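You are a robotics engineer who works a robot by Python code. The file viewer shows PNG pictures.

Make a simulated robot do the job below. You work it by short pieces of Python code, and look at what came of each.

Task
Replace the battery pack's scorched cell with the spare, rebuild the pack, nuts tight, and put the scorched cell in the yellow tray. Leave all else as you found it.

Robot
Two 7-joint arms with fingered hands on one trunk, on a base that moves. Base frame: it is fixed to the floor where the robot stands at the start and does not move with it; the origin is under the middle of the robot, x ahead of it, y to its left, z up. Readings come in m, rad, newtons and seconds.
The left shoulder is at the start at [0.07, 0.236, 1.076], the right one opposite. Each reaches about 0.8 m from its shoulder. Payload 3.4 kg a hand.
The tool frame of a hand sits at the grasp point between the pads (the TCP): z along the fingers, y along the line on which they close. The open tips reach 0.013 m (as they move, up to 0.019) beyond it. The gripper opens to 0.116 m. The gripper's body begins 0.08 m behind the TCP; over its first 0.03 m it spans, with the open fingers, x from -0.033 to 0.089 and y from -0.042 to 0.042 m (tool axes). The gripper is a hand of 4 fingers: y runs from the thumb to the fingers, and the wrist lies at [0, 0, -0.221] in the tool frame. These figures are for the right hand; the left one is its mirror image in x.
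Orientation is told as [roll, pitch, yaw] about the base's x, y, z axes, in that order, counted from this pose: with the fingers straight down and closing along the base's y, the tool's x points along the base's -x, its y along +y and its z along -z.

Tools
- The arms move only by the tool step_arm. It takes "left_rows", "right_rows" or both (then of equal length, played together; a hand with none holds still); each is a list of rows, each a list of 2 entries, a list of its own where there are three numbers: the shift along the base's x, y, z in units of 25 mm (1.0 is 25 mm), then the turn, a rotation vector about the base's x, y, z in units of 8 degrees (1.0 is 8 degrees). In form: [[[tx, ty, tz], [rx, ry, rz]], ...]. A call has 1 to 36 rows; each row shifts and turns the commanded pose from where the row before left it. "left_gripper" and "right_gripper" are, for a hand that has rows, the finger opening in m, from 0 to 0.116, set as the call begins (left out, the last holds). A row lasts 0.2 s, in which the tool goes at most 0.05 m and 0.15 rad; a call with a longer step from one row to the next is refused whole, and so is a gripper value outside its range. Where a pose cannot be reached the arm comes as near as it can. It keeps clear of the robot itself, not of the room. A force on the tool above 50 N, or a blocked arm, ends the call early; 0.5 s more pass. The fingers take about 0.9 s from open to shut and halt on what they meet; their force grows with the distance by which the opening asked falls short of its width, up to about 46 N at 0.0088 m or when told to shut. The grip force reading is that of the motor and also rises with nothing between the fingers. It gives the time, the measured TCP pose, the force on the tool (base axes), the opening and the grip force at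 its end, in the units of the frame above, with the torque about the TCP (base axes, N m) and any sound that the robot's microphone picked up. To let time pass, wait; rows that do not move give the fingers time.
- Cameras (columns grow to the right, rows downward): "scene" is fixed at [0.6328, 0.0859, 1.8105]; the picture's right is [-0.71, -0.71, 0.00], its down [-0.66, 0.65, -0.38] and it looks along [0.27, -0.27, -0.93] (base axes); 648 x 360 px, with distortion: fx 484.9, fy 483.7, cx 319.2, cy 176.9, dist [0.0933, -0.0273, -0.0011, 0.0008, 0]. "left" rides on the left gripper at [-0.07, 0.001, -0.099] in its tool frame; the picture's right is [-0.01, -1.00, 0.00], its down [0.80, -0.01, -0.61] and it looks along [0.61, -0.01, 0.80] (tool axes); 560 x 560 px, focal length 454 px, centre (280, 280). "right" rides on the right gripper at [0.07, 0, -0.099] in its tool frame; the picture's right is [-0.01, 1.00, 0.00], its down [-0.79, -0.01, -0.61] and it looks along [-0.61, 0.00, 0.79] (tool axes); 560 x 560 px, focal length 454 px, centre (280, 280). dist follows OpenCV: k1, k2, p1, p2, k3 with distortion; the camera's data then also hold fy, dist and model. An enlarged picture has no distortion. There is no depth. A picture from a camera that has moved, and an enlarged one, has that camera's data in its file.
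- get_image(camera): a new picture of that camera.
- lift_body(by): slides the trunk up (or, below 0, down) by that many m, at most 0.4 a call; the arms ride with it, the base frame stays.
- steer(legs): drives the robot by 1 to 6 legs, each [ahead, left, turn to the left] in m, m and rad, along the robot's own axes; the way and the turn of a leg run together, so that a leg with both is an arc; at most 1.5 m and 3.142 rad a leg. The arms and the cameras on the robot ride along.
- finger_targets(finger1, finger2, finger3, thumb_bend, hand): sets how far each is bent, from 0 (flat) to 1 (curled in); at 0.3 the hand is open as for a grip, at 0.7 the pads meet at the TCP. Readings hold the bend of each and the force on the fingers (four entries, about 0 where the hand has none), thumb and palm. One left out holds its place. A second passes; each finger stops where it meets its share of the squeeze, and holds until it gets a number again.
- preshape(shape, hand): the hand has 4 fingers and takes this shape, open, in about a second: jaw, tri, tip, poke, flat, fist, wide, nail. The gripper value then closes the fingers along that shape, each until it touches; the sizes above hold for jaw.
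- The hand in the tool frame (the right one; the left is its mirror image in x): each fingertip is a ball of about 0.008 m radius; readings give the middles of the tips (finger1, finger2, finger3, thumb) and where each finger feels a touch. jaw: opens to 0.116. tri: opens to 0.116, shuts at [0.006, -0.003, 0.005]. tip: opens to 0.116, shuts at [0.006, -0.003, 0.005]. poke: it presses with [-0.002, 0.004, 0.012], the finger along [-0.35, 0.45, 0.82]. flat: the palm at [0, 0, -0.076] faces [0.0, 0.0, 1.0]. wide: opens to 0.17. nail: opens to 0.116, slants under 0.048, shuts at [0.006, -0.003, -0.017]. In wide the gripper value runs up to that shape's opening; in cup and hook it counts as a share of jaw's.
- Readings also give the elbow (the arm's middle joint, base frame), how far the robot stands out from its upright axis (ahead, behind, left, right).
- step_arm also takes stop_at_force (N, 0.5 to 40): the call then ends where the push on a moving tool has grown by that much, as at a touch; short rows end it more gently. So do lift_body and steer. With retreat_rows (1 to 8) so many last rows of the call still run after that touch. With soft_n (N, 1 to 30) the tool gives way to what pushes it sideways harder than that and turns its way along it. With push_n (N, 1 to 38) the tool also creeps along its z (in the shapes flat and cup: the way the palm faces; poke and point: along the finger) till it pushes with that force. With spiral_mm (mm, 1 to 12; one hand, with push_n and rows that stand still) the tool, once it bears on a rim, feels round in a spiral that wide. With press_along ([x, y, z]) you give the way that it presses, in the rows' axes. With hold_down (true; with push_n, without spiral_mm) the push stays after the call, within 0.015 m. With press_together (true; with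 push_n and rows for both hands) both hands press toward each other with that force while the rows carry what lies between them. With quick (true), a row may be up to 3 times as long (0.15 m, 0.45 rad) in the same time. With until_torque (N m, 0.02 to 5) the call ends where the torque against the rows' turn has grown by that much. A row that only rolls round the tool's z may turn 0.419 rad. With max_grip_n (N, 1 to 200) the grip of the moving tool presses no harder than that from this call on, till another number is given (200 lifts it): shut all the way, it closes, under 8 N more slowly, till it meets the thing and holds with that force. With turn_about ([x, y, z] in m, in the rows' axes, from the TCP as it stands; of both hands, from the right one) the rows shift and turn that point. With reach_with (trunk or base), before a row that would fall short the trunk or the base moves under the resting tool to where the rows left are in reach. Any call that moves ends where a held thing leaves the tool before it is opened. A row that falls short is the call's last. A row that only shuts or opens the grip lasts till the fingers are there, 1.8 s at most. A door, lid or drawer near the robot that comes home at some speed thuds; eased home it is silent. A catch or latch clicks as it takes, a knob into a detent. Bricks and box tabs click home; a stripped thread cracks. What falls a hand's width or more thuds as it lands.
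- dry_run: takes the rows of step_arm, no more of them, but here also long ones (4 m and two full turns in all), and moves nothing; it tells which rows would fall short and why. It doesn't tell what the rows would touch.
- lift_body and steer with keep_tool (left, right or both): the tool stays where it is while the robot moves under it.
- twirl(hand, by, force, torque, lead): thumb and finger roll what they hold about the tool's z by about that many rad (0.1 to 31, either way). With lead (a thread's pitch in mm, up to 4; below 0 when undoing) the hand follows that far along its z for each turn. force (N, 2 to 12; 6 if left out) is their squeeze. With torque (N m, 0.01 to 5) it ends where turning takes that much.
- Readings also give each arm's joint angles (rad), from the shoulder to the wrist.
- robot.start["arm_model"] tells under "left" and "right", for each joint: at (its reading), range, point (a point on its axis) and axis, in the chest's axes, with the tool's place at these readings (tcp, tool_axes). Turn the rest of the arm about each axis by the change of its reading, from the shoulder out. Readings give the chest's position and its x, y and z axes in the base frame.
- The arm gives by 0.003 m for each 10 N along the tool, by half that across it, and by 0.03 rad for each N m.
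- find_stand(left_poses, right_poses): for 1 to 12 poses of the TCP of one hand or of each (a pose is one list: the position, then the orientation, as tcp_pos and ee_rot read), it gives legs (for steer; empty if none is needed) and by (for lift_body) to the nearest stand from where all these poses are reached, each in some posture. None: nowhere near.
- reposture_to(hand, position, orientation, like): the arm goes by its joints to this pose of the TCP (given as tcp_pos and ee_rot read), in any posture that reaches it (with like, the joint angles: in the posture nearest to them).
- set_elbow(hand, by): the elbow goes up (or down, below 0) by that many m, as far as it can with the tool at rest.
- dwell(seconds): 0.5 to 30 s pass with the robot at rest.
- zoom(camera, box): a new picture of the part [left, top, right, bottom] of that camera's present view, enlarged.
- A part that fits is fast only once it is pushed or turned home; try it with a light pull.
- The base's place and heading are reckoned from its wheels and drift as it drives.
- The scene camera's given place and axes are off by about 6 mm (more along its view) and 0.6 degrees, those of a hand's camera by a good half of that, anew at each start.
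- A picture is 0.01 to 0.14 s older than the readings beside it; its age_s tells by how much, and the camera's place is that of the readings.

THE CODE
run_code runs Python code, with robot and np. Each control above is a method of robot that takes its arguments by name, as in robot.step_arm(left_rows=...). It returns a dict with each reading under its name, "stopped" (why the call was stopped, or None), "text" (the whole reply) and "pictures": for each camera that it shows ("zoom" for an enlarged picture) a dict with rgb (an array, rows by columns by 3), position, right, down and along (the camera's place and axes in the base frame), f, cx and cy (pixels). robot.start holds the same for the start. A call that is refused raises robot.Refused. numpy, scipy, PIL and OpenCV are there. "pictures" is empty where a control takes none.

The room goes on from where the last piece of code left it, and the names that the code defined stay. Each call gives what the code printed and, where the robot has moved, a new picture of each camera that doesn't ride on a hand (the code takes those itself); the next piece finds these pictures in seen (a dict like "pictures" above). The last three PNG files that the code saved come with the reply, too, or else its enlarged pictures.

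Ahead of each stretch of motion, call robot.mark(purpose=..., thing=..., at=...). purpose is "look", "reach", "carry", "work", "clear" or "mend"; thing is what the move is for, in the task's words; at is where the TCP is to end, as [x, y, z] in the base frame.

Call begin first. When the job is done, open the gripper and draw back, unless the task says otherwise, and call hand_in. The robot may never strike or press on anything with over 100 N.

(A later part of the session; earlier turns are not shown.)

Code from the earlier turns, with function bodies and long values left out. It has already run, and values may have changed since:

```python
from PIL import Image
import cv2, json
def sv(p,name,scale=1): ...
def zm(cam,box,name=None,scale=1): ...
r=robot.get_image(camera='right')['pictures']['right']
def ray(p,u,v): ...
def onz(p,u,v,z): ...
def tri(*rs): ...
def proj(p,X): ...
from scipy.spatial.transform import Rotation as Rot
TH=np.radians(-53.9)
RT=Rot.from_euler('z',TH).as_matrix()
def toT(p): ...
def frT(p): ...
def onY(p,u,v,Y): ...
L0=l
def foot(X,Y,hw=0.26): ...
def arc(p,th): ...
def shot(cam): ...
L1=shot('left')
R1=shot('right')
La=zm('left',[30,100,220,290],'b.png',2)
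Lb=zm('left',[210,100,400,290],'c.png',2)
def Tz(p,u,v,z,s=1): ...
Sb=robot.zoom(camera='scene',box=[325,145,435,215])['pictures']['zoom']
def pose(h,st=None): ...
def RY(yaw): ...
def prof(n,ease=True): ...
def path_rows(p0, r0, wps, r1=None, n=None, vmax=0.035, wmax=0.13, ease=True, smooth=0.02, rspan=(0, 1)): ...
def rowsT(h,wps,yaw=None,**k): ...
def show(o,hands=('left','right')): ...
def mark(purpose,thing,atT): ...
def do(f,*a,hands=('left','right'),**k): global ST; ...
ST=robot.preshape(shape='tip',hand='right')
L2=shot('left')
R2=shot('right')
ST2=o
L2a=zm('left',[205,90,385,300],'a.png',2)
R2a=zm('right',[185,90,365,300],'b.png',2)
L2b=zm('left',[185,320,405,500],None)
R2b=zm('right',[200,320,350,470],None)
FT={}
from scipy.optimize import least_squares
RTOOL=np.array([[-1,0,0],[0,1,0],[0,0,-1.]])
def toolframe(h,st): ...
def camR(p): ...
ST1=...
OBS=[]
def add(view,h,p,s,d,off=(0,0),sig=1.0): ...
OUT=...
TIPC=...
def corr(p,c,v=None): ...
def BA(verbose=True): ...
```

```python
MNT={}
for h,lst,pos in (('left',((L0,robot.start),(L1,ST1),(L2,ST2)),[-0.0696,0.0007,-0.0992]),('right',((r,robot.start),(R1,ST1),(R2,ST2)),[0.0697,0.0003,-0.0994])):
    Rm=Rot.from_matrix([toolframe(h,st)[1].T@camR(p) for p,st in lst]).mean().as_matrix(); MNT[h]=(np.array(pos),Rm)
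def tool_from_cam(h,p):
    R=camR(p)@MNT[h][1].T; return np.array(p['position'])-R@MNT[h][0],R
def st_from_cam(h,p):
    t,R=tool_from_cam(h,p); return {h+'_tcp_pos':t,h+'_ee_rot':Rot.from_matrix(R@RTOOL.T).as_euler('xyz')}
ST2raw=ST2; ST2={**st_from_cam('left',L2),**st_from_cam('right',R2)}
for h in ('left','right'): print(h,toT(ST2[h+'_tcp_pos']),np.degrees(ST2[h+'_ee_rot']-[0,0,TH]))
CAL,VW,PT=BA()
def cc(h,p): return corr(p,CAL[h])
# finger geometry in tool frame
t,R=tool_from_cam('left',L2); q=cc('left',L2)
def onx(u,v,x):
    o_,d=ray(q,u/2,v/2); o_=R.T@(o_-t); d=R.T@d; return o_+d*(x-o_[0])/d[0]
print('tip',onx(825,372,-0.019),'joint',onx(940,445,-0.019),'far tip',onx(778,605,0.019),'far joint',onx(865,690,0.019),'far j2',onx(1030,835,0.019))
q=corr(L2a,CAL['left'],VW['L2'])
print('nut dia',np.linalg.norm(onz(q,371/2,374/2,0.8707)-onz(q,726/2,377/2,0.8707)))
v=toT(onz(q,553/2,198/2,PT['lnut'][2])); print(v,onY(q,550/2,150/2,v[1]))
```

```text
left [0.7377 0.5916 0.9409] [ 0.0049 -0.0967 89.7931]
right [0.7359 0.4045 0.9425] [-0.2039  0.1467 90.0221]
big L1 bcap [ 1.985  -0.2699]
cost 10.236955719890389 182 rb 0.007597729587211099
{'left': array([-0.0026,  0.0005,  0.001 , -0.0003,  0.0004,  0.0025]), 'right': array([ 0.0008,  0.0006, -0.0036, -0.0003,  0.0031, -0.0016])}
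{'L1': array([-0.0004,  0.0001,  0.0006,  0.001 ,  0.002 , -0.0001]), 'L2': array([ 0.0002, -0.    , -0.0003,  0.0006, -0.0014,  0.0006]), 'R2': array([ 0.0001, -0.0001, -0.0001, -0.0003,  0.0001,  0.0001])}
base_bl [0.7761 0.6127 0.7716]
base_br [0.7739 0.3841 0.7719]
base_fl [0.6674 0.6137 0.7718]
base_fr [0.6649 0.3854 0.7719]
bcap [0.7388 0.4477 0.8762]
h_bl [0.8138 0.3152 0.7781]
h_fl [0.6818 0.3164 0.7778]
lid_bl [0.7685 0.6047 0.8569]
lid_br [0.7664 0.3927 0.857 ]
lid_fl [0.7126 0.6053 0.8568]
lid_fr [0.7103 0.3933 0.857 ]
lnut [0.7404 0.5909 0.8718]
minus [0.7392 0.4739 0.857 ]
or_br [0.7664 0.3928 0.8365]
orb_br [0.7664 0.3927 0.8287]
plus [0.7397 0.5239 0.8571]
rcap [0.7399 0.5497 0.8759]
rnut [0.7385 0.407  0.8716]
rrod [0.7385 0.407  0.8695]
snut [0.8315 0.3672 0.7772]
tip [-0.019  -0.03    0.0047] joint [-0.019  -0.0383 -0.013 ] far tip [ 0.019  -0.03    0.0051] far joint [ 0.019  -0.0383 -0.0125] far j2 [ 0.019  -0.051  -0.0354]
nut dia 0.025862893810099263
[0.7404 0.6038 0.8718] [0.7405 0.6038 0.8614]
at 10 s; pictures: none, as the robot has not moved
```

```python
RZT=Rot.from_euler('z',TH)
CMD={h:(toT(ST2[h+'_tcp_pos']),RZT.inv()*Rot.from_euler('xyz',ST2[h+'_ee_rot'])) for h in ('left','right')}
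def Y(yaw): return Rot.from_euler('z',yaw,degrees=True)
def toolR(r): return r.as_matrix()@RTOOL
PB={'left':np.array([0.019,0,0.0046]),'right':np.array([-0.019,0,0.0046])}   # finger2+finger3
PA={'left':np.array([-0.019,0,0.0046]),'right':np.array([0.019,0,0.0046])}   # finger1+thumb
def tcp_for(pt,r,off): return np.array(pt)-toolR(r)@off
def poses_to_rows(h,poses):
    p,r=CMD[h]; rows=[]
    for q,s in poses:
        rows.append([[float(x) for x in frT(q-p)/0.025],[float(x) for x in frT((s*r.inv()).as_rotvec())/np.radians(8)]]); p,r=q,s
    return rows
def path(start,wps,r1=None,**k):
    p,r=start; rows=path_rows(p,r,wps,r1,**k); out=[]
    for a,b in rows:
        p=p+np.array(a)*0.025; r=Rot.from_rotvec(np.array(b)*np.radians(8))*r; out.append((p,r))
    return out
def hold(ps,n): return [ps]*n
LOG=[]
def go(left=None,right=None,quiet=False,**k):
    global ST
    P={h:v for h,v in (('left',left),('right',right)) if v is not None}
    n=max(len(v) for v in P.values())
    for h in P: P[h]=list(P[h])+[P[h][-1]]*(n-len(P[h])); k[h+'_rows']=poses_to_rows(h,P[h])
    o=robot.step_arm(**k); ST=o; LOG.append(o)
    for h in P:
        CMD[h]=P[h][-1]
    if not quiet or o['stopped']:
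        show(o,tuple(P))
        for h in P: print('   err',h,((toT(o[h+'_tcp_pos'])-CMD[h][0])*1000).round(1))
    return o
def camT(h,p):
    t,R=tool_from_cam(h,p); return toT(t),RZT.inv()*Rot.from_matrix(R@RTOOL.T)
def camerr(h,p):
    t,r=camT(h,p); print('   cam err',h,((t-CMD[h][0])*1000).round(1),np.degrees((r*CMD[h][1].inv()).as_rotvec()).round(2))
def ov(p,h,pts,name=None,scale=2,col=(255,0,255)):
    q=cc(h,p) if h else p
    im=np.array(Image.fromarray(p['rgb']).resize((int(p['rgb'].shape[1]*scale),int(p['rgb'].shape[0]*scale)),Image.LANCZOS))
    for X in pts:
        u=proj(q,frT(X))*scale-0.5; cv2.drawMarker(im,(int(round(u[0])),int(round(u[1]))),col,cv2.MARKER_CROSS,12,1)
    if name: Image.fromarray(im).save(name)
    return im
NUT={'left':PT['lnut'].copy(),'right':PT['rnut'].copy()}
def nutpose(h,yaw,dz=0): return (tcp_for(NUT[h]+[0,0,-0.0048+dz],Y(yaw),PB[h]),Y(yaw))
mark('reach','nuts',nutpose('left',30)[0])
P={h:path(CMD[h],[nutpose(h,30,0.025)[0]],Y(30),n=10) for h in NUT}
o=go(P['left'],P['right'],left_gripper=0.035,right_gripper=0.035)
L3=shot('left');R3=shot('right');camerr('left',L3);camerr('right',R3)
L3a=zm('left',[170,160,410,400]);R3a=zm('right',[160,160,400,400])
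ov(L3a,'left',list(PT.values()),'a.png');ov(R3a,'right',list(PT.values()),'b.png')
```

```text
t 12.5 stopped None
left T [0.7573 0.602  0.8964] rpy [ 0.23  0.23 29.95] F [ 0.3 -0.2  0.2] M [ 0.    0.04 -0.03] open 0.0353 grip 0.0 ff [0.1, 0.0, 0.1, 0.1, 0.1, 0.0] q [1.656, 0.944, -1.534, 1.983, -1.482, 1.651, -0.019]
right T [0.7222 0.3975 0.8964] rpy [ 0.17  0.11 29.95] F [-0.2 -0.2 -0.2] M [0.02 0.01 0.  ] open 0.0355 grip 0.1 ff [0.0, 0.0, 0.1, 0.0, 0.0, 0.0] q [1.639, 0.374, -1.511, 1.843, -1.487, 1.632, 2.534]
  > left joints allow a turn about the tool's z of: [2.967, -2.967]
  > right joints allow a turn about the tool's z of: [0.524, -5.411]
   err left [ 0.4  1.6 -0.2]
   err right [ 0.1  0.  -0. ]
   cam err left [ 0.5  1.5 -0.1] [0.08 0.26 0.08]
   cam err right [-0.9 -0.8 -2.2] [ 0.11  0.27 -0.14]
at 13 s; pictures: scene, a.png, b.png
```

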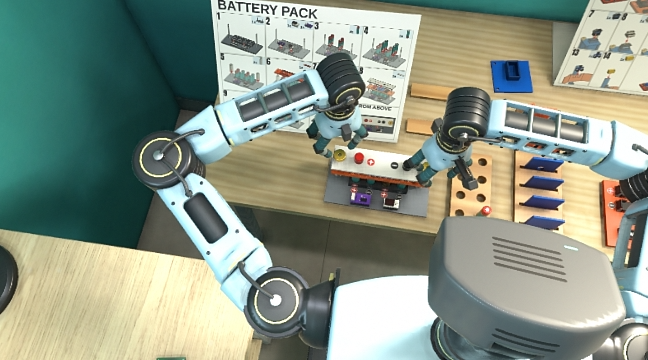

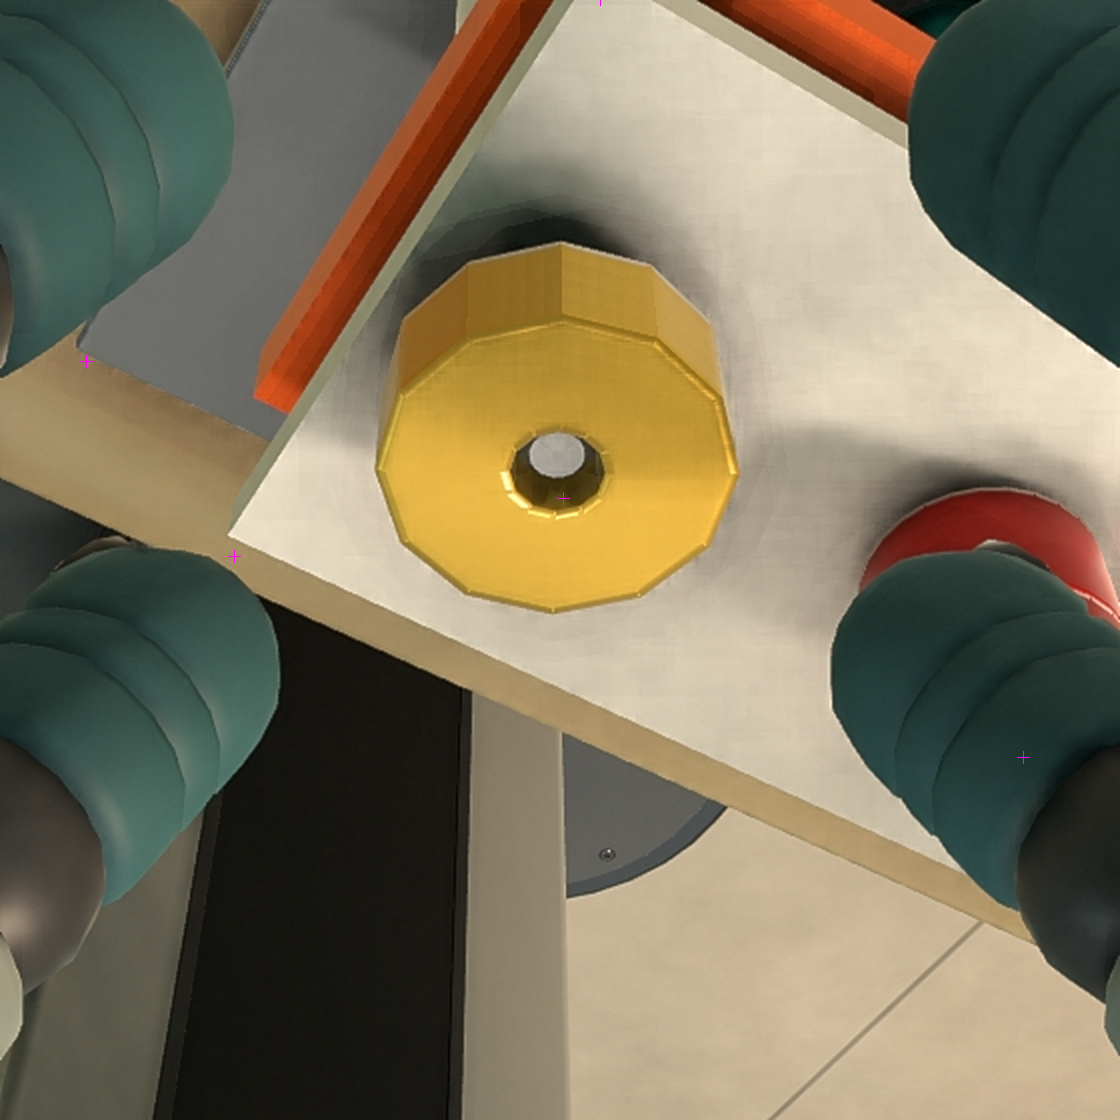

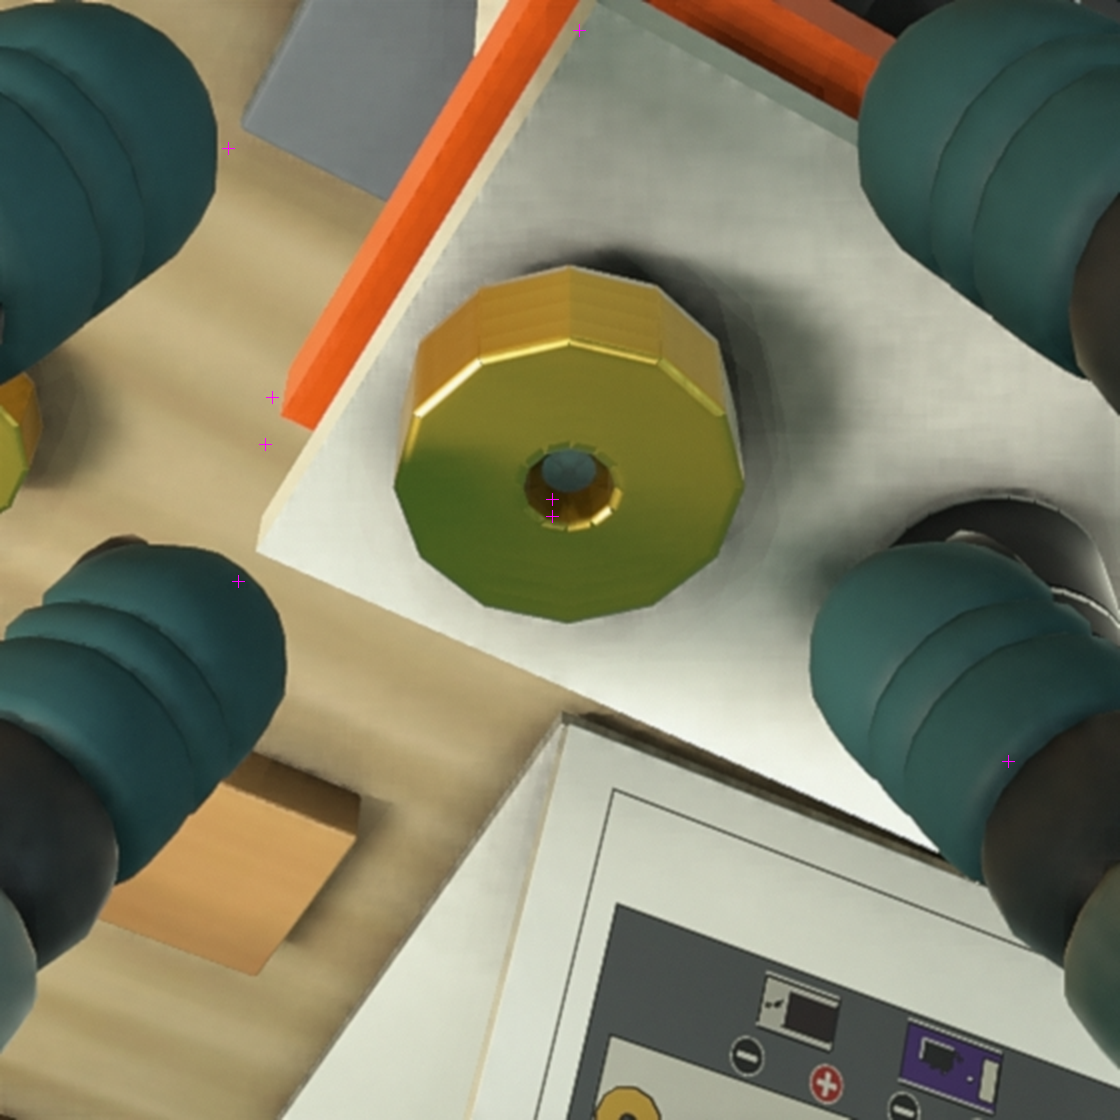

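```python
def setpose(p,h,T):
    t,r=T; R=RT@toolR(r); Rc=R@MNT[h][1]
    p.update(position=frT(t)+R@MNT[h][0],right=Rc[:,0],down=Rc[:,1],along=Rc[:,2]); return p
OFF={'left':np.array([0.4,1.2,-0.1])/1000,'right':np.array([0.1,-0.05,-0.7])/1000}
ROFF={'left':Rot.from_rotvec(np.radians([0.05,0.1,0])),'right':Rot.from_rotvec(np.radians([0.08,0.1,-0.05]))}
T2={h:(toT(ST2[h+'_tcp_pos'])+OFF[h],ROFF[h]*RZT.inv()*Rot.from_euler('xyz',ST2[h+'_ee_rot'])) for h in OFF}
for h in OFF: CMD[h]=(CMD[h][0]+OFF[h],ROFF[h]*CMD[h][1])
for p in [L2,L2a,L2b]+FT['left']: setpose(p,'left',T2['left'])
for p in [R2,R2a,R2b]+FT['right']: setpose(p,'right',T2['right'])
ST2={}
for h in OFF: ST2[h+'_tcp_pos']=frT(T2[h][0]); ST2[h+'_ee_rot']=(RZT*T2[h][1]).as_euler('xyz')
for p in (L3,L3a): setpose(p,'left',CMD['left'])
for p in (R3,R3a): setpose(p,'right',CMD['right'])
add('L3','left',L3a,2,dict(lnut=(557.5,472),lid_fl=(229,536),base_fl=(78,347),or_fl=(254,396),lrod=(557,455)))
add('R3','right',R3a,2,dict(rnut=(570,486),lid_br=(256,550),base_br=(243,124),or_br=(281,414),orb_br=(288,369),rrod=(569,470)))
CAL,VW,PT=BA()
for h,p,a,b in (('left',L3a,(375,470),(740,474)),('right',R3a,(394,487),(746,485))):
    q=cc(h,p); z=PT[h[0]+'nut'][2]; A=toT(onz(q,a[0]/2,a[1]/2,z));B=toT(onz(q,b[0]/2,b[1]/2,z)); print(h,(A+B)/2,np.linalg.norm(A-B))
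```

```text
big L1 bcap [ 2.0253 -0.3841]
cost 12.539566843952606 220 rb 0.007626794040754627
{'left': array([-0.0024,  0.0005,  0.0013,  0.0001, -0.0012,  0.004 ]), 'right': array([ 0.0008,  0.0007, -0.0033,  0.0001,  0.0024, -0.0007])}
{'L1': array([-0.0001,  0.0001,  0.0003,  0.0009,  0.0007, -0.0005]), 'L2': array([ 0.0002, -0.0001, -0.0003,  0.0006, -0.0026,  0.0002]), 'L3': array([-0.    ,  0.0004,  0.0001,  0.0007,  0.0007, -0.0002]), 'R2': array([ 0.0004,  0.0001,  0.    , -0.0002,  0.0003, -0.0005]), 'R3': array([-0.0003, -0.0006, -0.0001, -0.001 ,  0.0001, -0.0002])}
base_bl [0.7766 0.6139 0.7702]
base_br [0.7737 0.3846 0.7702]
base_fl [0.6675 0.6153 0.7704]
base_fr [0.6644 0.3863 0.7704]
bcap [0.7389 0.4483 0.8751]
h_bl [0.8136 0.3153 0.7762]
h_fl [0.6812 0.317  0.7761]
lid_bl [0.7691 0.6057 0.8558]
lid_br [0.7663 0.3933 0.8557]
lid_fl [0.7129 0.6064 0.8558]
lid_fr [0.7102 0.394  0.8557]
lnut [0.7408 0.5919 0.8707]
lrod [0.7408 0.5919 0.8684]
minus [0.7393 0.4746 0.8559]
or_br [0.7663 0.3933 0.835 ]
or_fl [0.7129 0.6063 0.8348]
orb_br [0.7664 0.3932 0.8273]
plus [0.74   0.5247 0.856 ]
rcap [0.7402 0.5505 0.8749]
rnut [0.7385 0.4077 0.8705]
rrod [0.7385 0.4076 0.8685]
snut [0.8314 0.3675 0.7755]
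left [0.7415 0.5919 0.8707] 0.02608141095675183
right [0.7382 0.4084 0.8705] 0.025961021744245562
at 13 s; pictures: none, as the robot has not moved
```

```python
NUT={'left':np.array([0.7411,0.5919,0.8707]),'right':np.array([0.7384,0.4080,0.8705])}
mark('reach','nuts',nutpose('left',30)[0])
P={h:path(CMD[h],[nutpose(h,30,0.012)[0],nutpose(h,30)[0]],Y(30),n=4) for h in NUT}
o=go(P['left'],P['right'])
o=go(hold(CMD['left'],3),hold(CMD['right'],3),left_gripper=0.021,right_gripper=0.021)
print(o['left_fingertips'],o['right_fingertips'])
def snap(h,box=None):
    p=shot(h) if box is None else zm(h,box)
    return setpose(p,h,CMD[h])
def both(box=[160,200,400,440],name='a.png'):
    a,b=snap('left',box),snap('right',box); Image.fromarray(np.hstack([a['rgb'],b['rgb']])).resize((1568,784),Image.LANCZOS).save(name); return a,b
G0=both()
```

```text
t 13.8 stopped None
left T [0.7574 0.6017 0.8708] rpy [ 0.23  0.06 30.06] F [-0.1  0.2  0.7] M [-0.04  0.    0.  ] open 0.0353 grip 0.0 ff [0.1, 0.0, 0.0, 0.0, 0.0, 0.0] q [1.609, 0.948, -1.56, 1.991, -1.534, 1.602, -0.016]
right T [0.7215 0.3975 0.8692] rpy [ 0.17  0.11 29.95] F [0.6 0.  0.5] M [ 0.01 -0.01  0.01] open 0.0355 grip 0.1 ff [0.0, 0.0, 0.1, 0.1, 0.1, 0.1] q [1.599, 0.37, -1.55, 1.848, -1.538, 1.59, 2.539]
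  > left joints allow a turn about the tool's z of: [2.967, -2.967]
  > right joints allow a turn about the tool's z of: [0.524, -5.411]
   err left [-0.1  0.3  0.3]
   err right [-0.4 -1.  -1.1]
t 15.7 stopped None
left T [0.7573 0.6015 0.8708] rpy [ 0.23  0.17 30.06] F [ 0.4  0.1 -0.2] M [0.02 0.02 0.01] open 0.0218 grip 0.0 ff [0.1, 1.5, 1.7, 0.0, 0.0, 0.1] q [1.609, 0.948, -1.56, 1.991, -1.534, 1.602, -0.016]
right T [0.7214 0.3975 0.8693] rpy [ 0.17  0.11 29.95] F [-0.8 -0.9 -0.4] M [ 0.02 -0.   -0.03] open 0.0214 grip 0.0 ff [0.1, 1.1, 1.2, 0.0, 0.0, 0.0] q [1.599, 0.372, -1.55, 1.848, -1.538, 1.59, 2.538]
  > left_touch: [-, [0.0173, 0.013, 0.0052], [0.0187, -0.0132, 0.0056], -]
  > right_touch: [-, [-0.0202, 0.0129, 0.005], [-0.0199, -0.0127, 0.005], -]
  > left joints allow a turn about the tool's z of: [2.967, -2.967]
  > right joints allow a turn about the tool's z of: [0.524, -5.411]
   err left [-0.2  0.1  0.3]
   err right [-0.5 -1.  -1. ]
[[-0.0194, 0.0191, 0.0045], [0.0188, 0.0199, 0.0054], [0.0187, -0.02, 0.0055], [-0.0189, -0.0181, 0.0038]] [[0.0186, 0.0176, 0.0051], [-0.0193, 0.0196, 0.0049], [-0.019, -0.0203, 0.0048], [0.0183, -0.019, 0.0046]]
at 16 s; pictures: scene, a.png
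```

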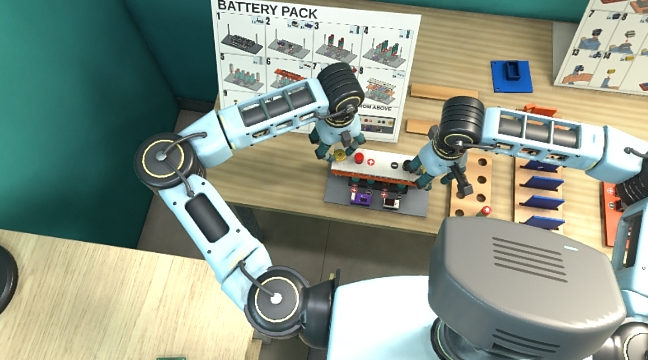

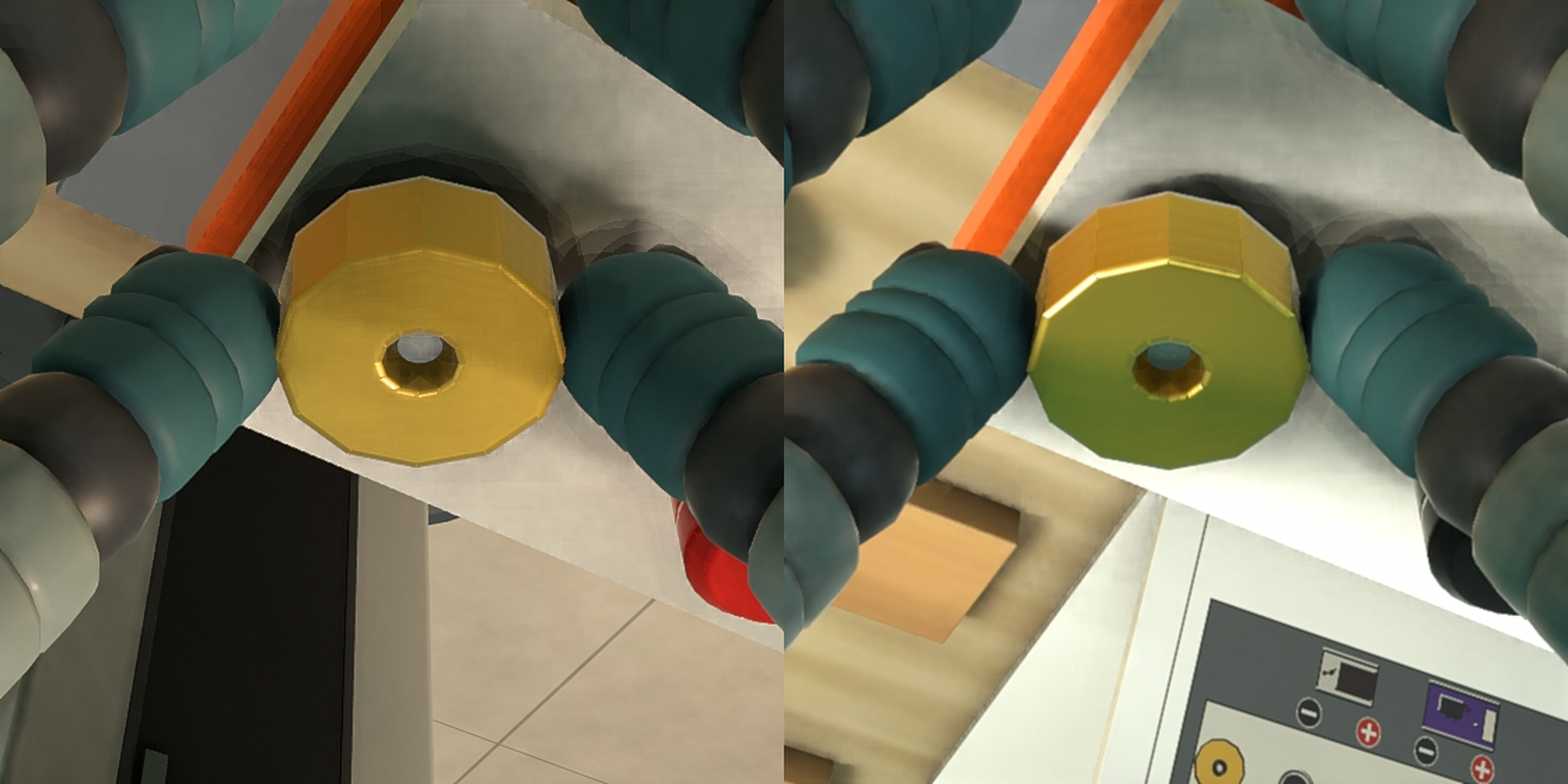

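```python
mark('work','nuts',nutpose('left',150)[0])
o=go(hold(CMD['left'],2),hold(CMD['right'],2),left_gripper=0.012,right_gripper=0.012)
def stroke(h,y0,y1,n,dz0=0,dz1=0,ease=True):
    t=prof(n,ease)[1:]; return [nutpose(h,y0+(y1-y0)*s,dz0+(dz1-dz0)*s) for s in t]
o=go(stroke('left',30,42,2),stroke('right',30,42,2))
print(o['left_fingertips'],o['right_fingertips'])
G1=both()
```

```text
t 21.1 stopped None
left T [0.7568 0.601  0.8716] rpy [ 0.23  0.23 29.89] F [-3.5 -2.  -1.2] M [ 0.01  0.02 -0.01] open 0.0173 grip 28.4 ff [0.0, 26.5, 27.0, 0.0, 0.0, 0.1] q [1.607, 0.946, -1.56, 1.99, -1.534, 1.602, -0.017]
right T [0.7208 0.3974 0.8701] rpy [ 0.06 -0.29 29.89] F [-2.5 -1.5 -2.5] M [-0.01  0.01 -0.01] open 0.0169 grip 25.3 ff [0.0, 24.1, 24.2, 0.0, 0.0, 0.1] q [1.599, 0.372, -1.552, 1.852, -1.541, 1.588, 2.541]
  > left_touch: [-, [0.0174, 0.0132, 0.0036], [0.0166, -0.0123, 0.0044], -]
  > right_touch: [-, [-0.0204, 0.0121, 0.0046], [-0.0203, -0.0136, 0.0042], -]
  > left joints allow a turn about the tool's z of: [2.967, -2.967]
  > right joints allow a turn about the tool's z of: [0.524, -5.411]
   err left [-0.7 -0.4  1.1]
   err right [-1.2 -1.1 -0.2]
t 22.2 stopped None
left T [0.7549 0.6046 0.8715] rpy [-0.17  0.   41.87] F [-1.6  1.9 -1.5] M [ 0.03 -0.02 -0.17] open 0.0172 grip 28.2 ff [0.0, 27.1, 24.8, 0.1, 0.0, 0.0] q [1.602, 0.969, -1.555, 2.005, -1.538, 1.599, 0.185]
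right T [0.724  0.3942 0.8689] rpy [ 0.11  0.29 41.64] F [-2.1 -5.3 -0.9] M [-0.04  0.04 -0.24] open 0.0169 grip 25.5 ff [0.0, 21.9, 26.4, 0.0, 0.0, 0.1] q [1.595, 0.382, -1.548, 1.848, -1.539, 1.595, 2.325]
  > left_touch: [-, [0.0179, 0.0129, 0.0031], [0.0188, -0.0123, 0.004], -]
  > right_touch: [-, [-0.0189, 0.0119, 0.0045], [-0.0203, -0.0133, 0.0035], -]
  > left joints allow a turn about the tool's z of: [3.142, -2.793]
  > right joints allow a turn about the tool's z of: [0.698, -5.236]
   err left [-0.3  0.   1. ]
   err right [-0.3 -1.1 -1.4]
[[-0.0196, 0.0027, -0.0007], [0.0193, 0.0169, 0.0034], [0.019, -0.0164, 0.0042], [-0.0185, -0.0079, 0.0004]] [[0.0202, 0.0028, -0.0001], [-0.0184, 0.0175, 0.0045], [-0.0187, -0.0172, 0.0041], [0.0198, -0.0071, 0.0001]]
at 22 s; pictures: scene, a.png
```

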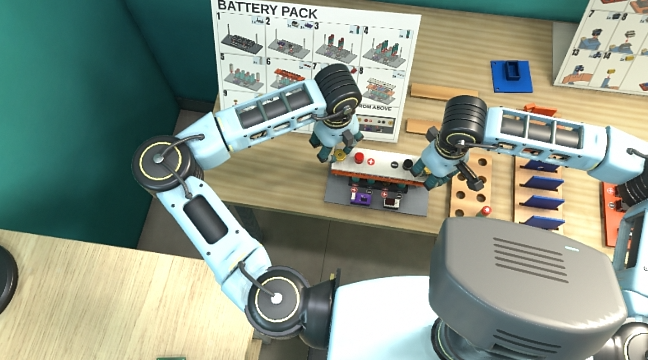

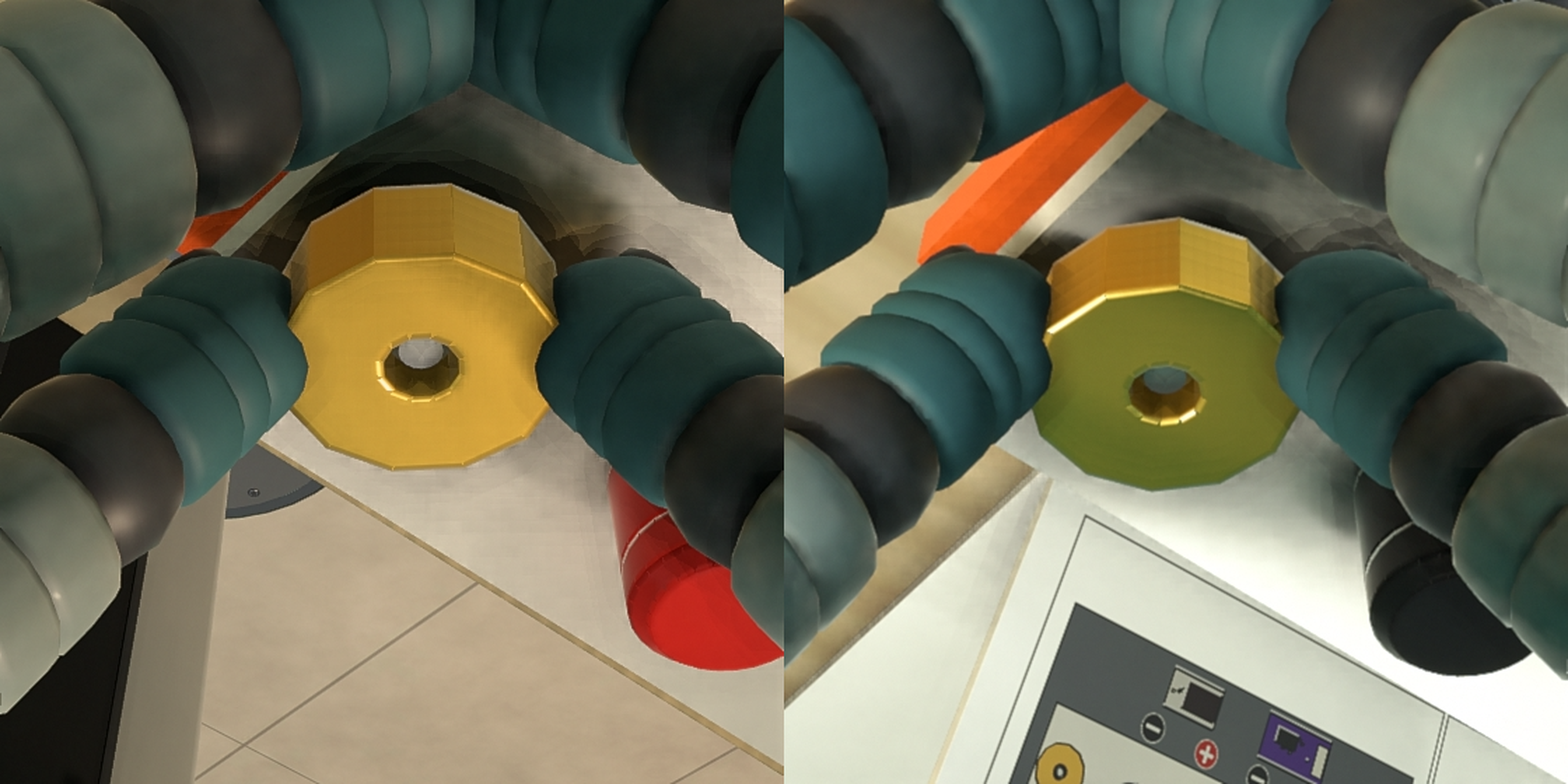

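```python
def nuttq(o,h):
    rr=toolR(CMD[h][1])@PB[h]; F=toT(o[h+'_wrist_force']); M=toT(o[h+'_moment']); return round(float((M-np.cross(rr,F))[2]),3)
o=go(stroke('left',42,66,3,ease=False),stroke('right',42,66,3,ease=False))
print([nuttq(o,h) for h in NUT],o['left_fingertips'],o['right_fingertips'])
G2=both()
```

```text
t 23.5 stopped None
left T [0.7493 0.6085 0.8712] rpy [ 0.   -0.11 65.82] F [-1.   2.1 -1.2] M [ 0.02 -0.02 -0.16] open 0.0172 grip 27.6 ff [0.0, 27.3, 24.9, 0.1, 0.0, 0.0] q [1.628, 0.995, -1.58, 2.035, -1.529, 1.592, 0.607]
right T [0.7307 0.3882 0.8704] rpy [ 0.29  0.   65.76] F [-0.8 -8.4 -1.2] M [-0.05  0.03 -0.17] open 0.0169 grip 25.8 ff [0.0, 22.7, 26.5, 0.0, 0.0, 0.0] q [1.592, 0.394, -1.541, 1.833, -1.541, 1.6, 1.874]
  > left_touch: [-, [0.0175, 0.0136, 0.0033], [0.0192, -0.0131, 0.0039], -]
  > right_touch: [-, [-0.0198, 0.012, 0.0038], [-0.0197, -0.0128, 0.0037], -]
  > left joints allow a turn about the tool's z of: [3.491, -2.269]
  > right joints allow a turn about the tool's z of: [1.047, -4.712]
   err left [ 0.5 -0.7  0.7]
   err right [ 0.1 -2.4  0.1]
[-0.125, -0.119] [[-0.0196, 0.0027, -0.0007], [0.0193, 0.0169, 0.0034], [0.019, -0.0164, 0.0042], [-0.0185, -0.0079, 0.0004]] [[0.0202, 0.0028, -0.0001], [-0.019, 0.0166, 0.0038], [-0.0188, -0.0175, 0.0043], [0.0198, -0.0071, 0.0001]]
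at 23 s; pictures: scene, a.png
```

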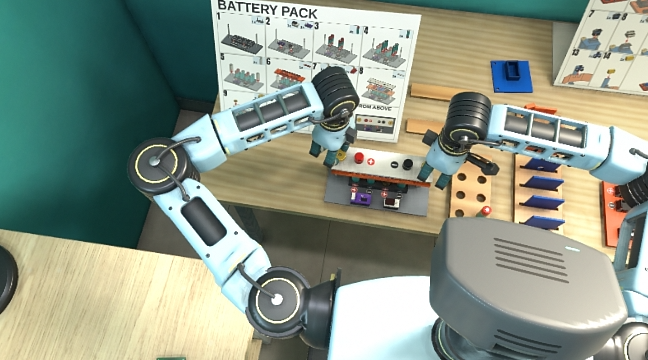

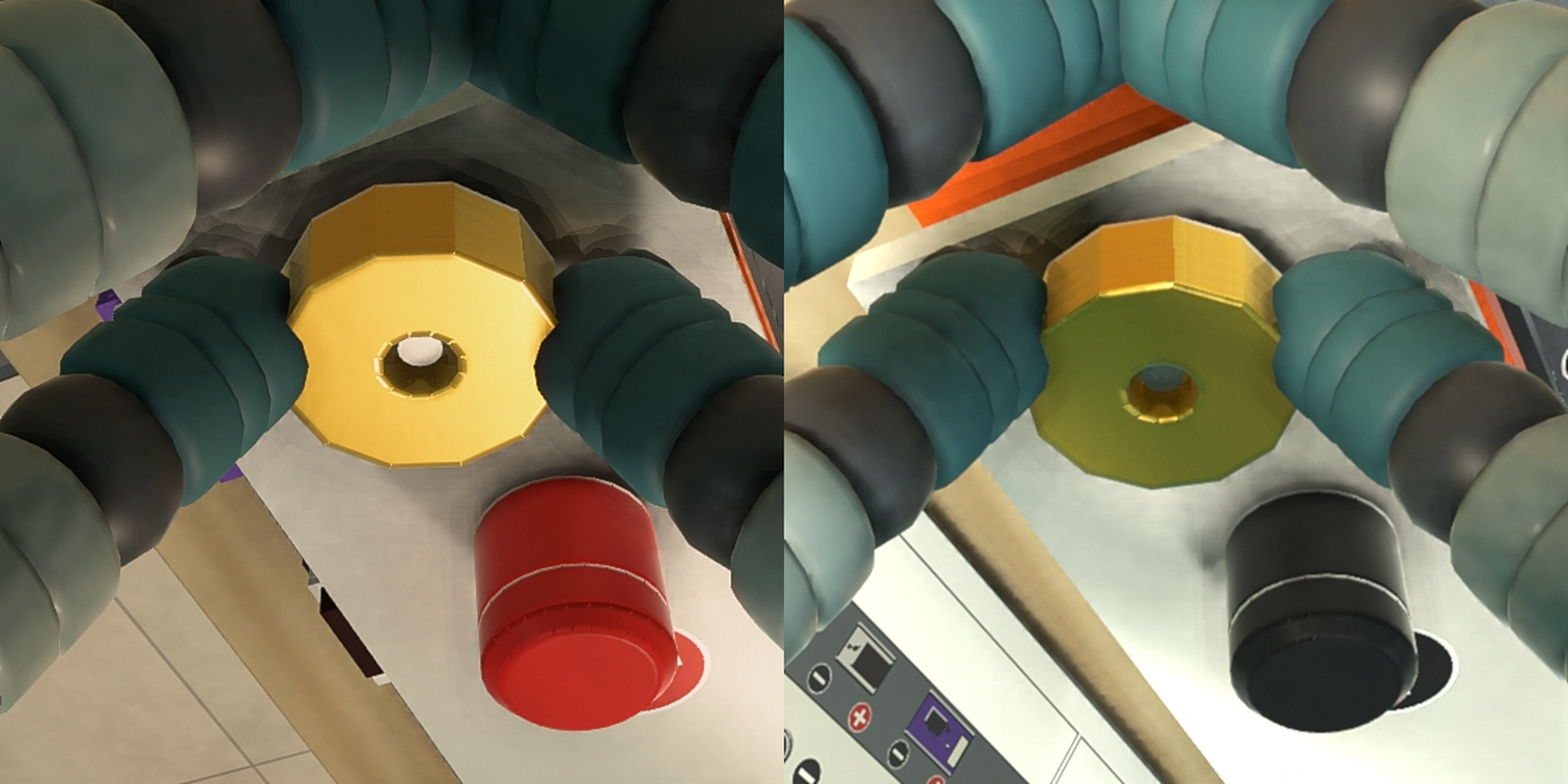

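```python
def intool(h,p,u,v,ztool,s=1.4):
    t,R=tool_from_cam(h,p); o_,d=ray(cc(h,p),(u+.5)/s,(v+.5)/s); o_=R.T@(o_-t); d=R.T@d; return o_+d*(ztool-o_[2])/d[2]
for nm,G,a,b in (('G0',G0,(420,361),(1170-784,369)),('G1',G1,(420,366),(1165-784,394)),('G2',G2,(421,364),(1162-784,392))):
    print(nm,intool('left',G[0],*a,-0.0002),intool('right',G[1],*b,-0.0002))
Sc=zm('scene',[325,145,435,215]); Image.fromarray(np.vstack([Sb['rgb'],Sc['rgb']])).save('a.png')
```

```text
G0 [ 0.0176  0.0001 -0.0002] [-0.0193  0.0002 -0.0002]
G1 [ 0.0182  0.0001 -0.0002] [-0.0224 -0.0003 -0.0002]
G2 [ 0.018   0.     -0.0002] [-0.0222 -0.0006 -0.0002]
at 23 s; pictures: a.png
```

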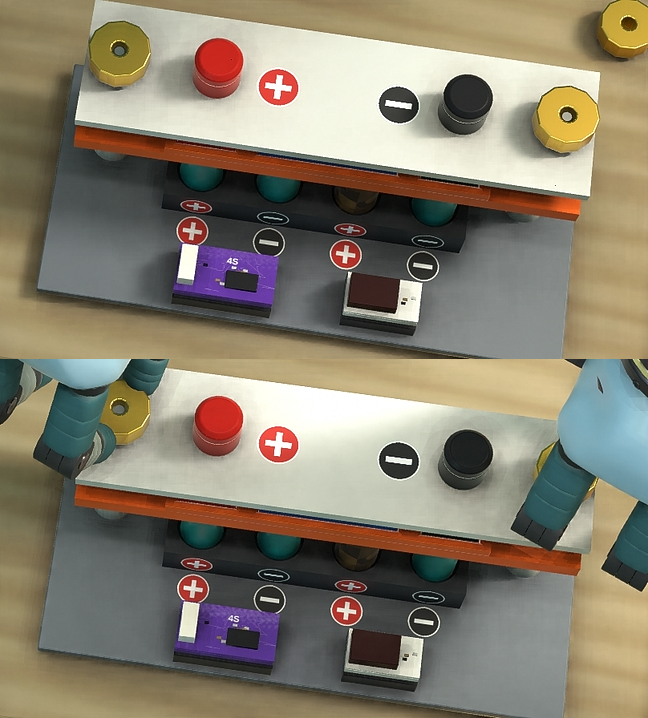

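```python
PB0={h:PB[h].copy() for h in PB}
PB['right']=np.array([-0.021,-0.0002,0.0046])
o=go(stroke('left',66,108,5,0,0.0002,ease=False),stroke('right',66,108,5,0,0.0002,ease=False))
print([nuttq(o,h) for h in NUT])
if all(np.linalg.norm(o[h+'_wrist_force'])<10 for h in NUT):
    o=go(stroke('left',108,150,5,0.0002,0.0004,ease=False),stroke('right',108,150,5,0.0002,0.0004,ease=False))
    print([nuttq(o,h) for h in NUT])
G3=both()
```

```text
t 25.2 stopped None
left T [0.7362 0.6102 0.8708] rpy [  0.06   0.06 107.93] F [-0.3 -1.  -0.7] M [ 0.02 -0.01 -0.11] open 0.0172 grip 27.9 ff [0.0, 26.8, 25.9, 0.0, 0.1, 0.0] q [1.616, 1.03, -1.56, 2.098, -1.531, 1.599, 1.37]
right T [0.7467 0.3873 0.8706] rpy [  0.23  -0.29 107.82] F [ 5.  -3.5 -1.4] M [-0.05 -0.03 -0.17] open 0.0169 grip 24.6 ff [0.0, 21.2, 25.4, 0.1, 0.0, 0.0] q [1.583, 0.393, -1.532, 1.785, -1.55, 1.607, 1.093]
  > left_touch: [-, [0.0178, 0.0131, 0.0042], [0.0186, -0.0126, 0.0044], -]
  > right_touch: [-, [-0.0197, 0.0114, 0.0039], [-0.0198, -0.0122, 0.004], -]
  > left joints allow a turn about the tool's z of: [4.363, -1.571]
  > right joints allow a turn about the tool's z of: [1.92, -4.014]
   err left [1.  0.2 0.1]
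   err right [ 2.  -0.6  0.1]
[-0.099, -0.092]
t 26.8 stopped None
left T [0.7244 0.6013 0.8707] rpy [  0.06  -0.23 150.16] F [ 1.3 -0.4 -0.8] M [ 0.01 -0.02 -0.04] open 0.0172 grip 28.5 ff [0.1, 26.5, 26.4, 0.0, 0.1, 0.0] q [1.62, 1.021, -1.571, 2.136, -1.529, 1.595, 2.155]
right T [0.7583 0.3971 0.8697] rpy [  0.06  -0.29 149.53] F [ 4.9 -1.  -1.5] M [-0.04 -0.08 -0.05] open 0.0169 grip 24.3 ff [0.1, 22.4, 23.2, 0.1, 0.0, 0.0] q [1.574, 0.347, -1.531, 1.709, -1.56, 1.609, 0.333]
  > left_touch: [-, [0.0182, 0.0127, 0.0041], [0.0189, -0.013, 0.0041], -]
  > right_touch: [-, [-0.0197, 0.0109, 0.0041], [-0.0199, -0.013, 0.0039], -]
  > left joints allow a turn about the tool's z of: [5.061, -0.873]
  > right joints allow a turn about the tool's z of: [2.618, -3.316]
   err left [-0.2 -0.1 -0.2]
   err right [ 1.8 -0.2 -1. ]
[-0.045, -0.015]
at 27 s; pictures: scene, a.png
```

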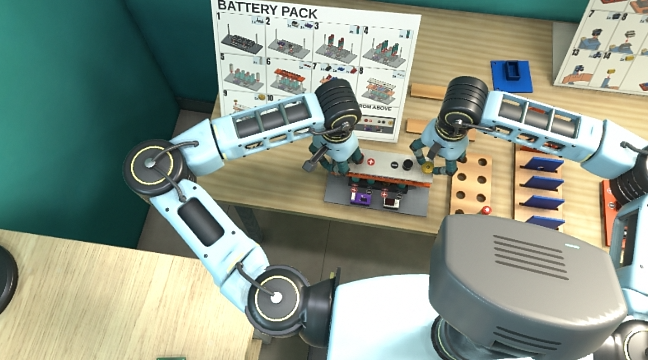

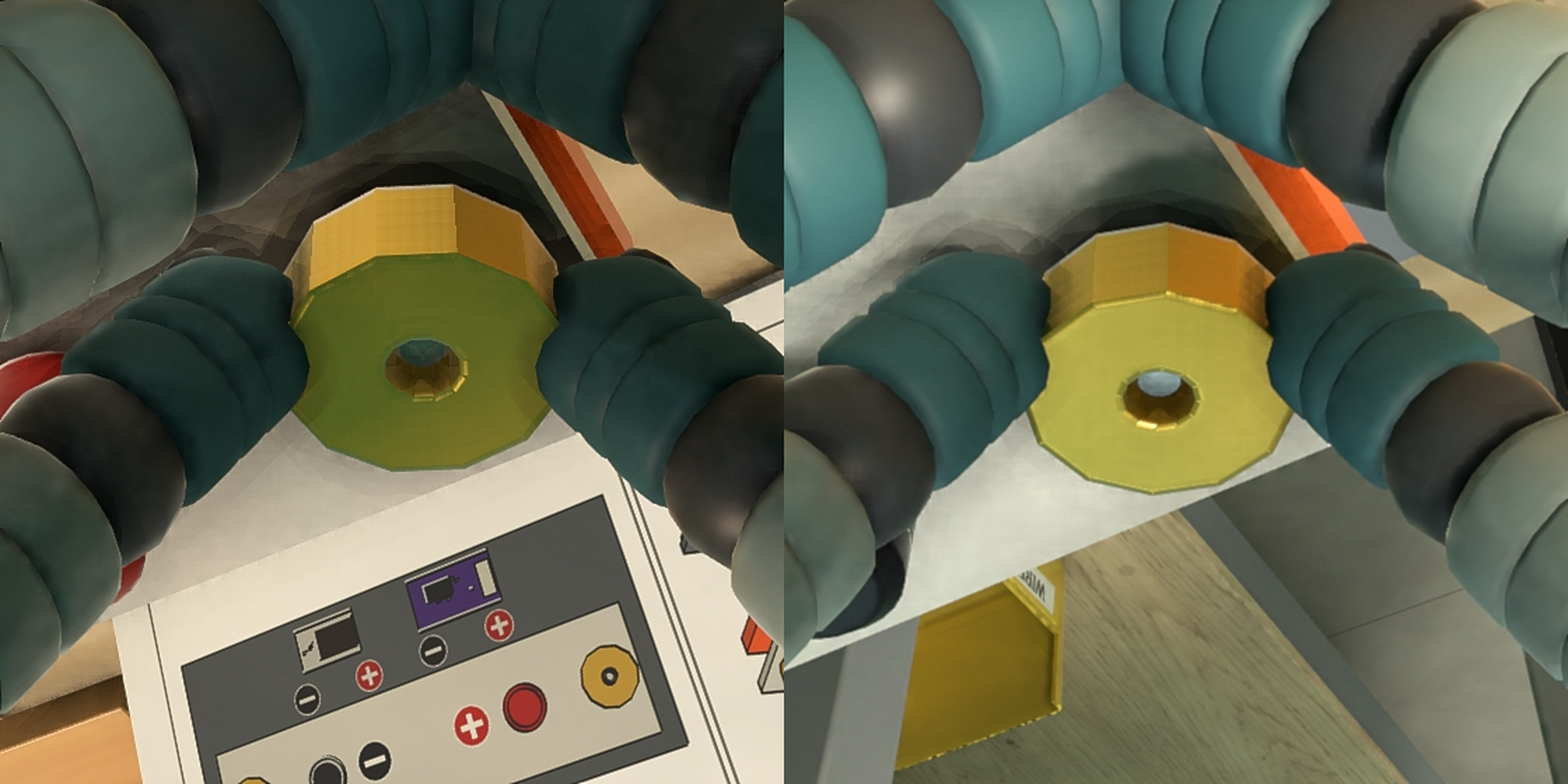

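```python
PB={h:PB0[h].copy() for h in PB0}
DZ={'left':0.0003,'right':0.0003}
def back(hs,y0,y1,n=7,op=0.035):
    P={h:hold(CMD[h],2)+stroke(h,y0,y1,n,DZ[h],DZ[h]) for h in hs}
    return go(**P,quiet=True,quick=True,**{h+'_gripper':op for h in hs})
def turn(hs,y0,y1,rise,n=9,op=0.019,quick=True,wait=3,**k):
    P={h:hold(CMD[h],wait)+stroke(h,y0,y1,n,DZ[h],DZ[h]+rise) for h in hs}
    if quick: k['quick']=True
    o=go(**P,quiet=True,**{h+'_gripper':op for h in hs},**k)
    for h in hs:
        DZ[h]+=rise
        print(o['clock'],h,'F',toT(o[h+'_wrist_force']).round(1),'tq',nuttq(o,h),'ff',o[h+'_finger forces'][:4],'open',o[h+'_opening'],'dz',round(DZ[h]*1000,2),[l for l in o['text'].split('\n') if 'sound' in l or 'hear' in l])
    return o
o=back(NUT,150,30); show(o)
G4=both([200,240,360,400],'a.png')
o=turn(NUT,30,150,0.0004)
G5=both([200,240,360,400],'b.png')
```

```text
t 30.7 stopped None
left T [0.7571 0.6016 0.8718] rpy [ 0.11  0.11 30.29] F [-0.2  0.8  0.4] M [-0.02  0.   -0.01] open 0.0359 grip 0.0 ff [0.1, 0.0, 0.0, 0.0, 0.0, 0.0] q [1.583, 0.953, -1.539, 1.993, -1.546, 1.606, -0.014]
right T [0.7214 0.3997 0.8693] rpy [-0.23 -0.06 30.12] F [ 0.8  0.6 -0.8] M [-0.01  0.02 -0.02] open 0.0345 grip 0.0 ff [0.0, 0.0, 0.0, 0.1, 0.1, 0.0] q [1.571, 0.368, -1.531, 1.852, -1.566, 1.611, 2.539]
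  > left joints allow a turn about the tool's z of: [2.967, -2.967]
  > right joints allow a turn about the tool's z of: [0.349, -5.411]
34.6 left F [-1.1 -1.   0.5] tq 0.016 ff [0.0, 4.6, 4.0, 0.0] open 0.0195 dz 0.7 []
34.6 right F [ 5.   0.3 -1.1] tq -0.047 ff [0.0, 3.0, 5.5, 0.0] open 0.0194 dz 0.7 []
at 35 s; pictures: scene, a.png, b.png
```

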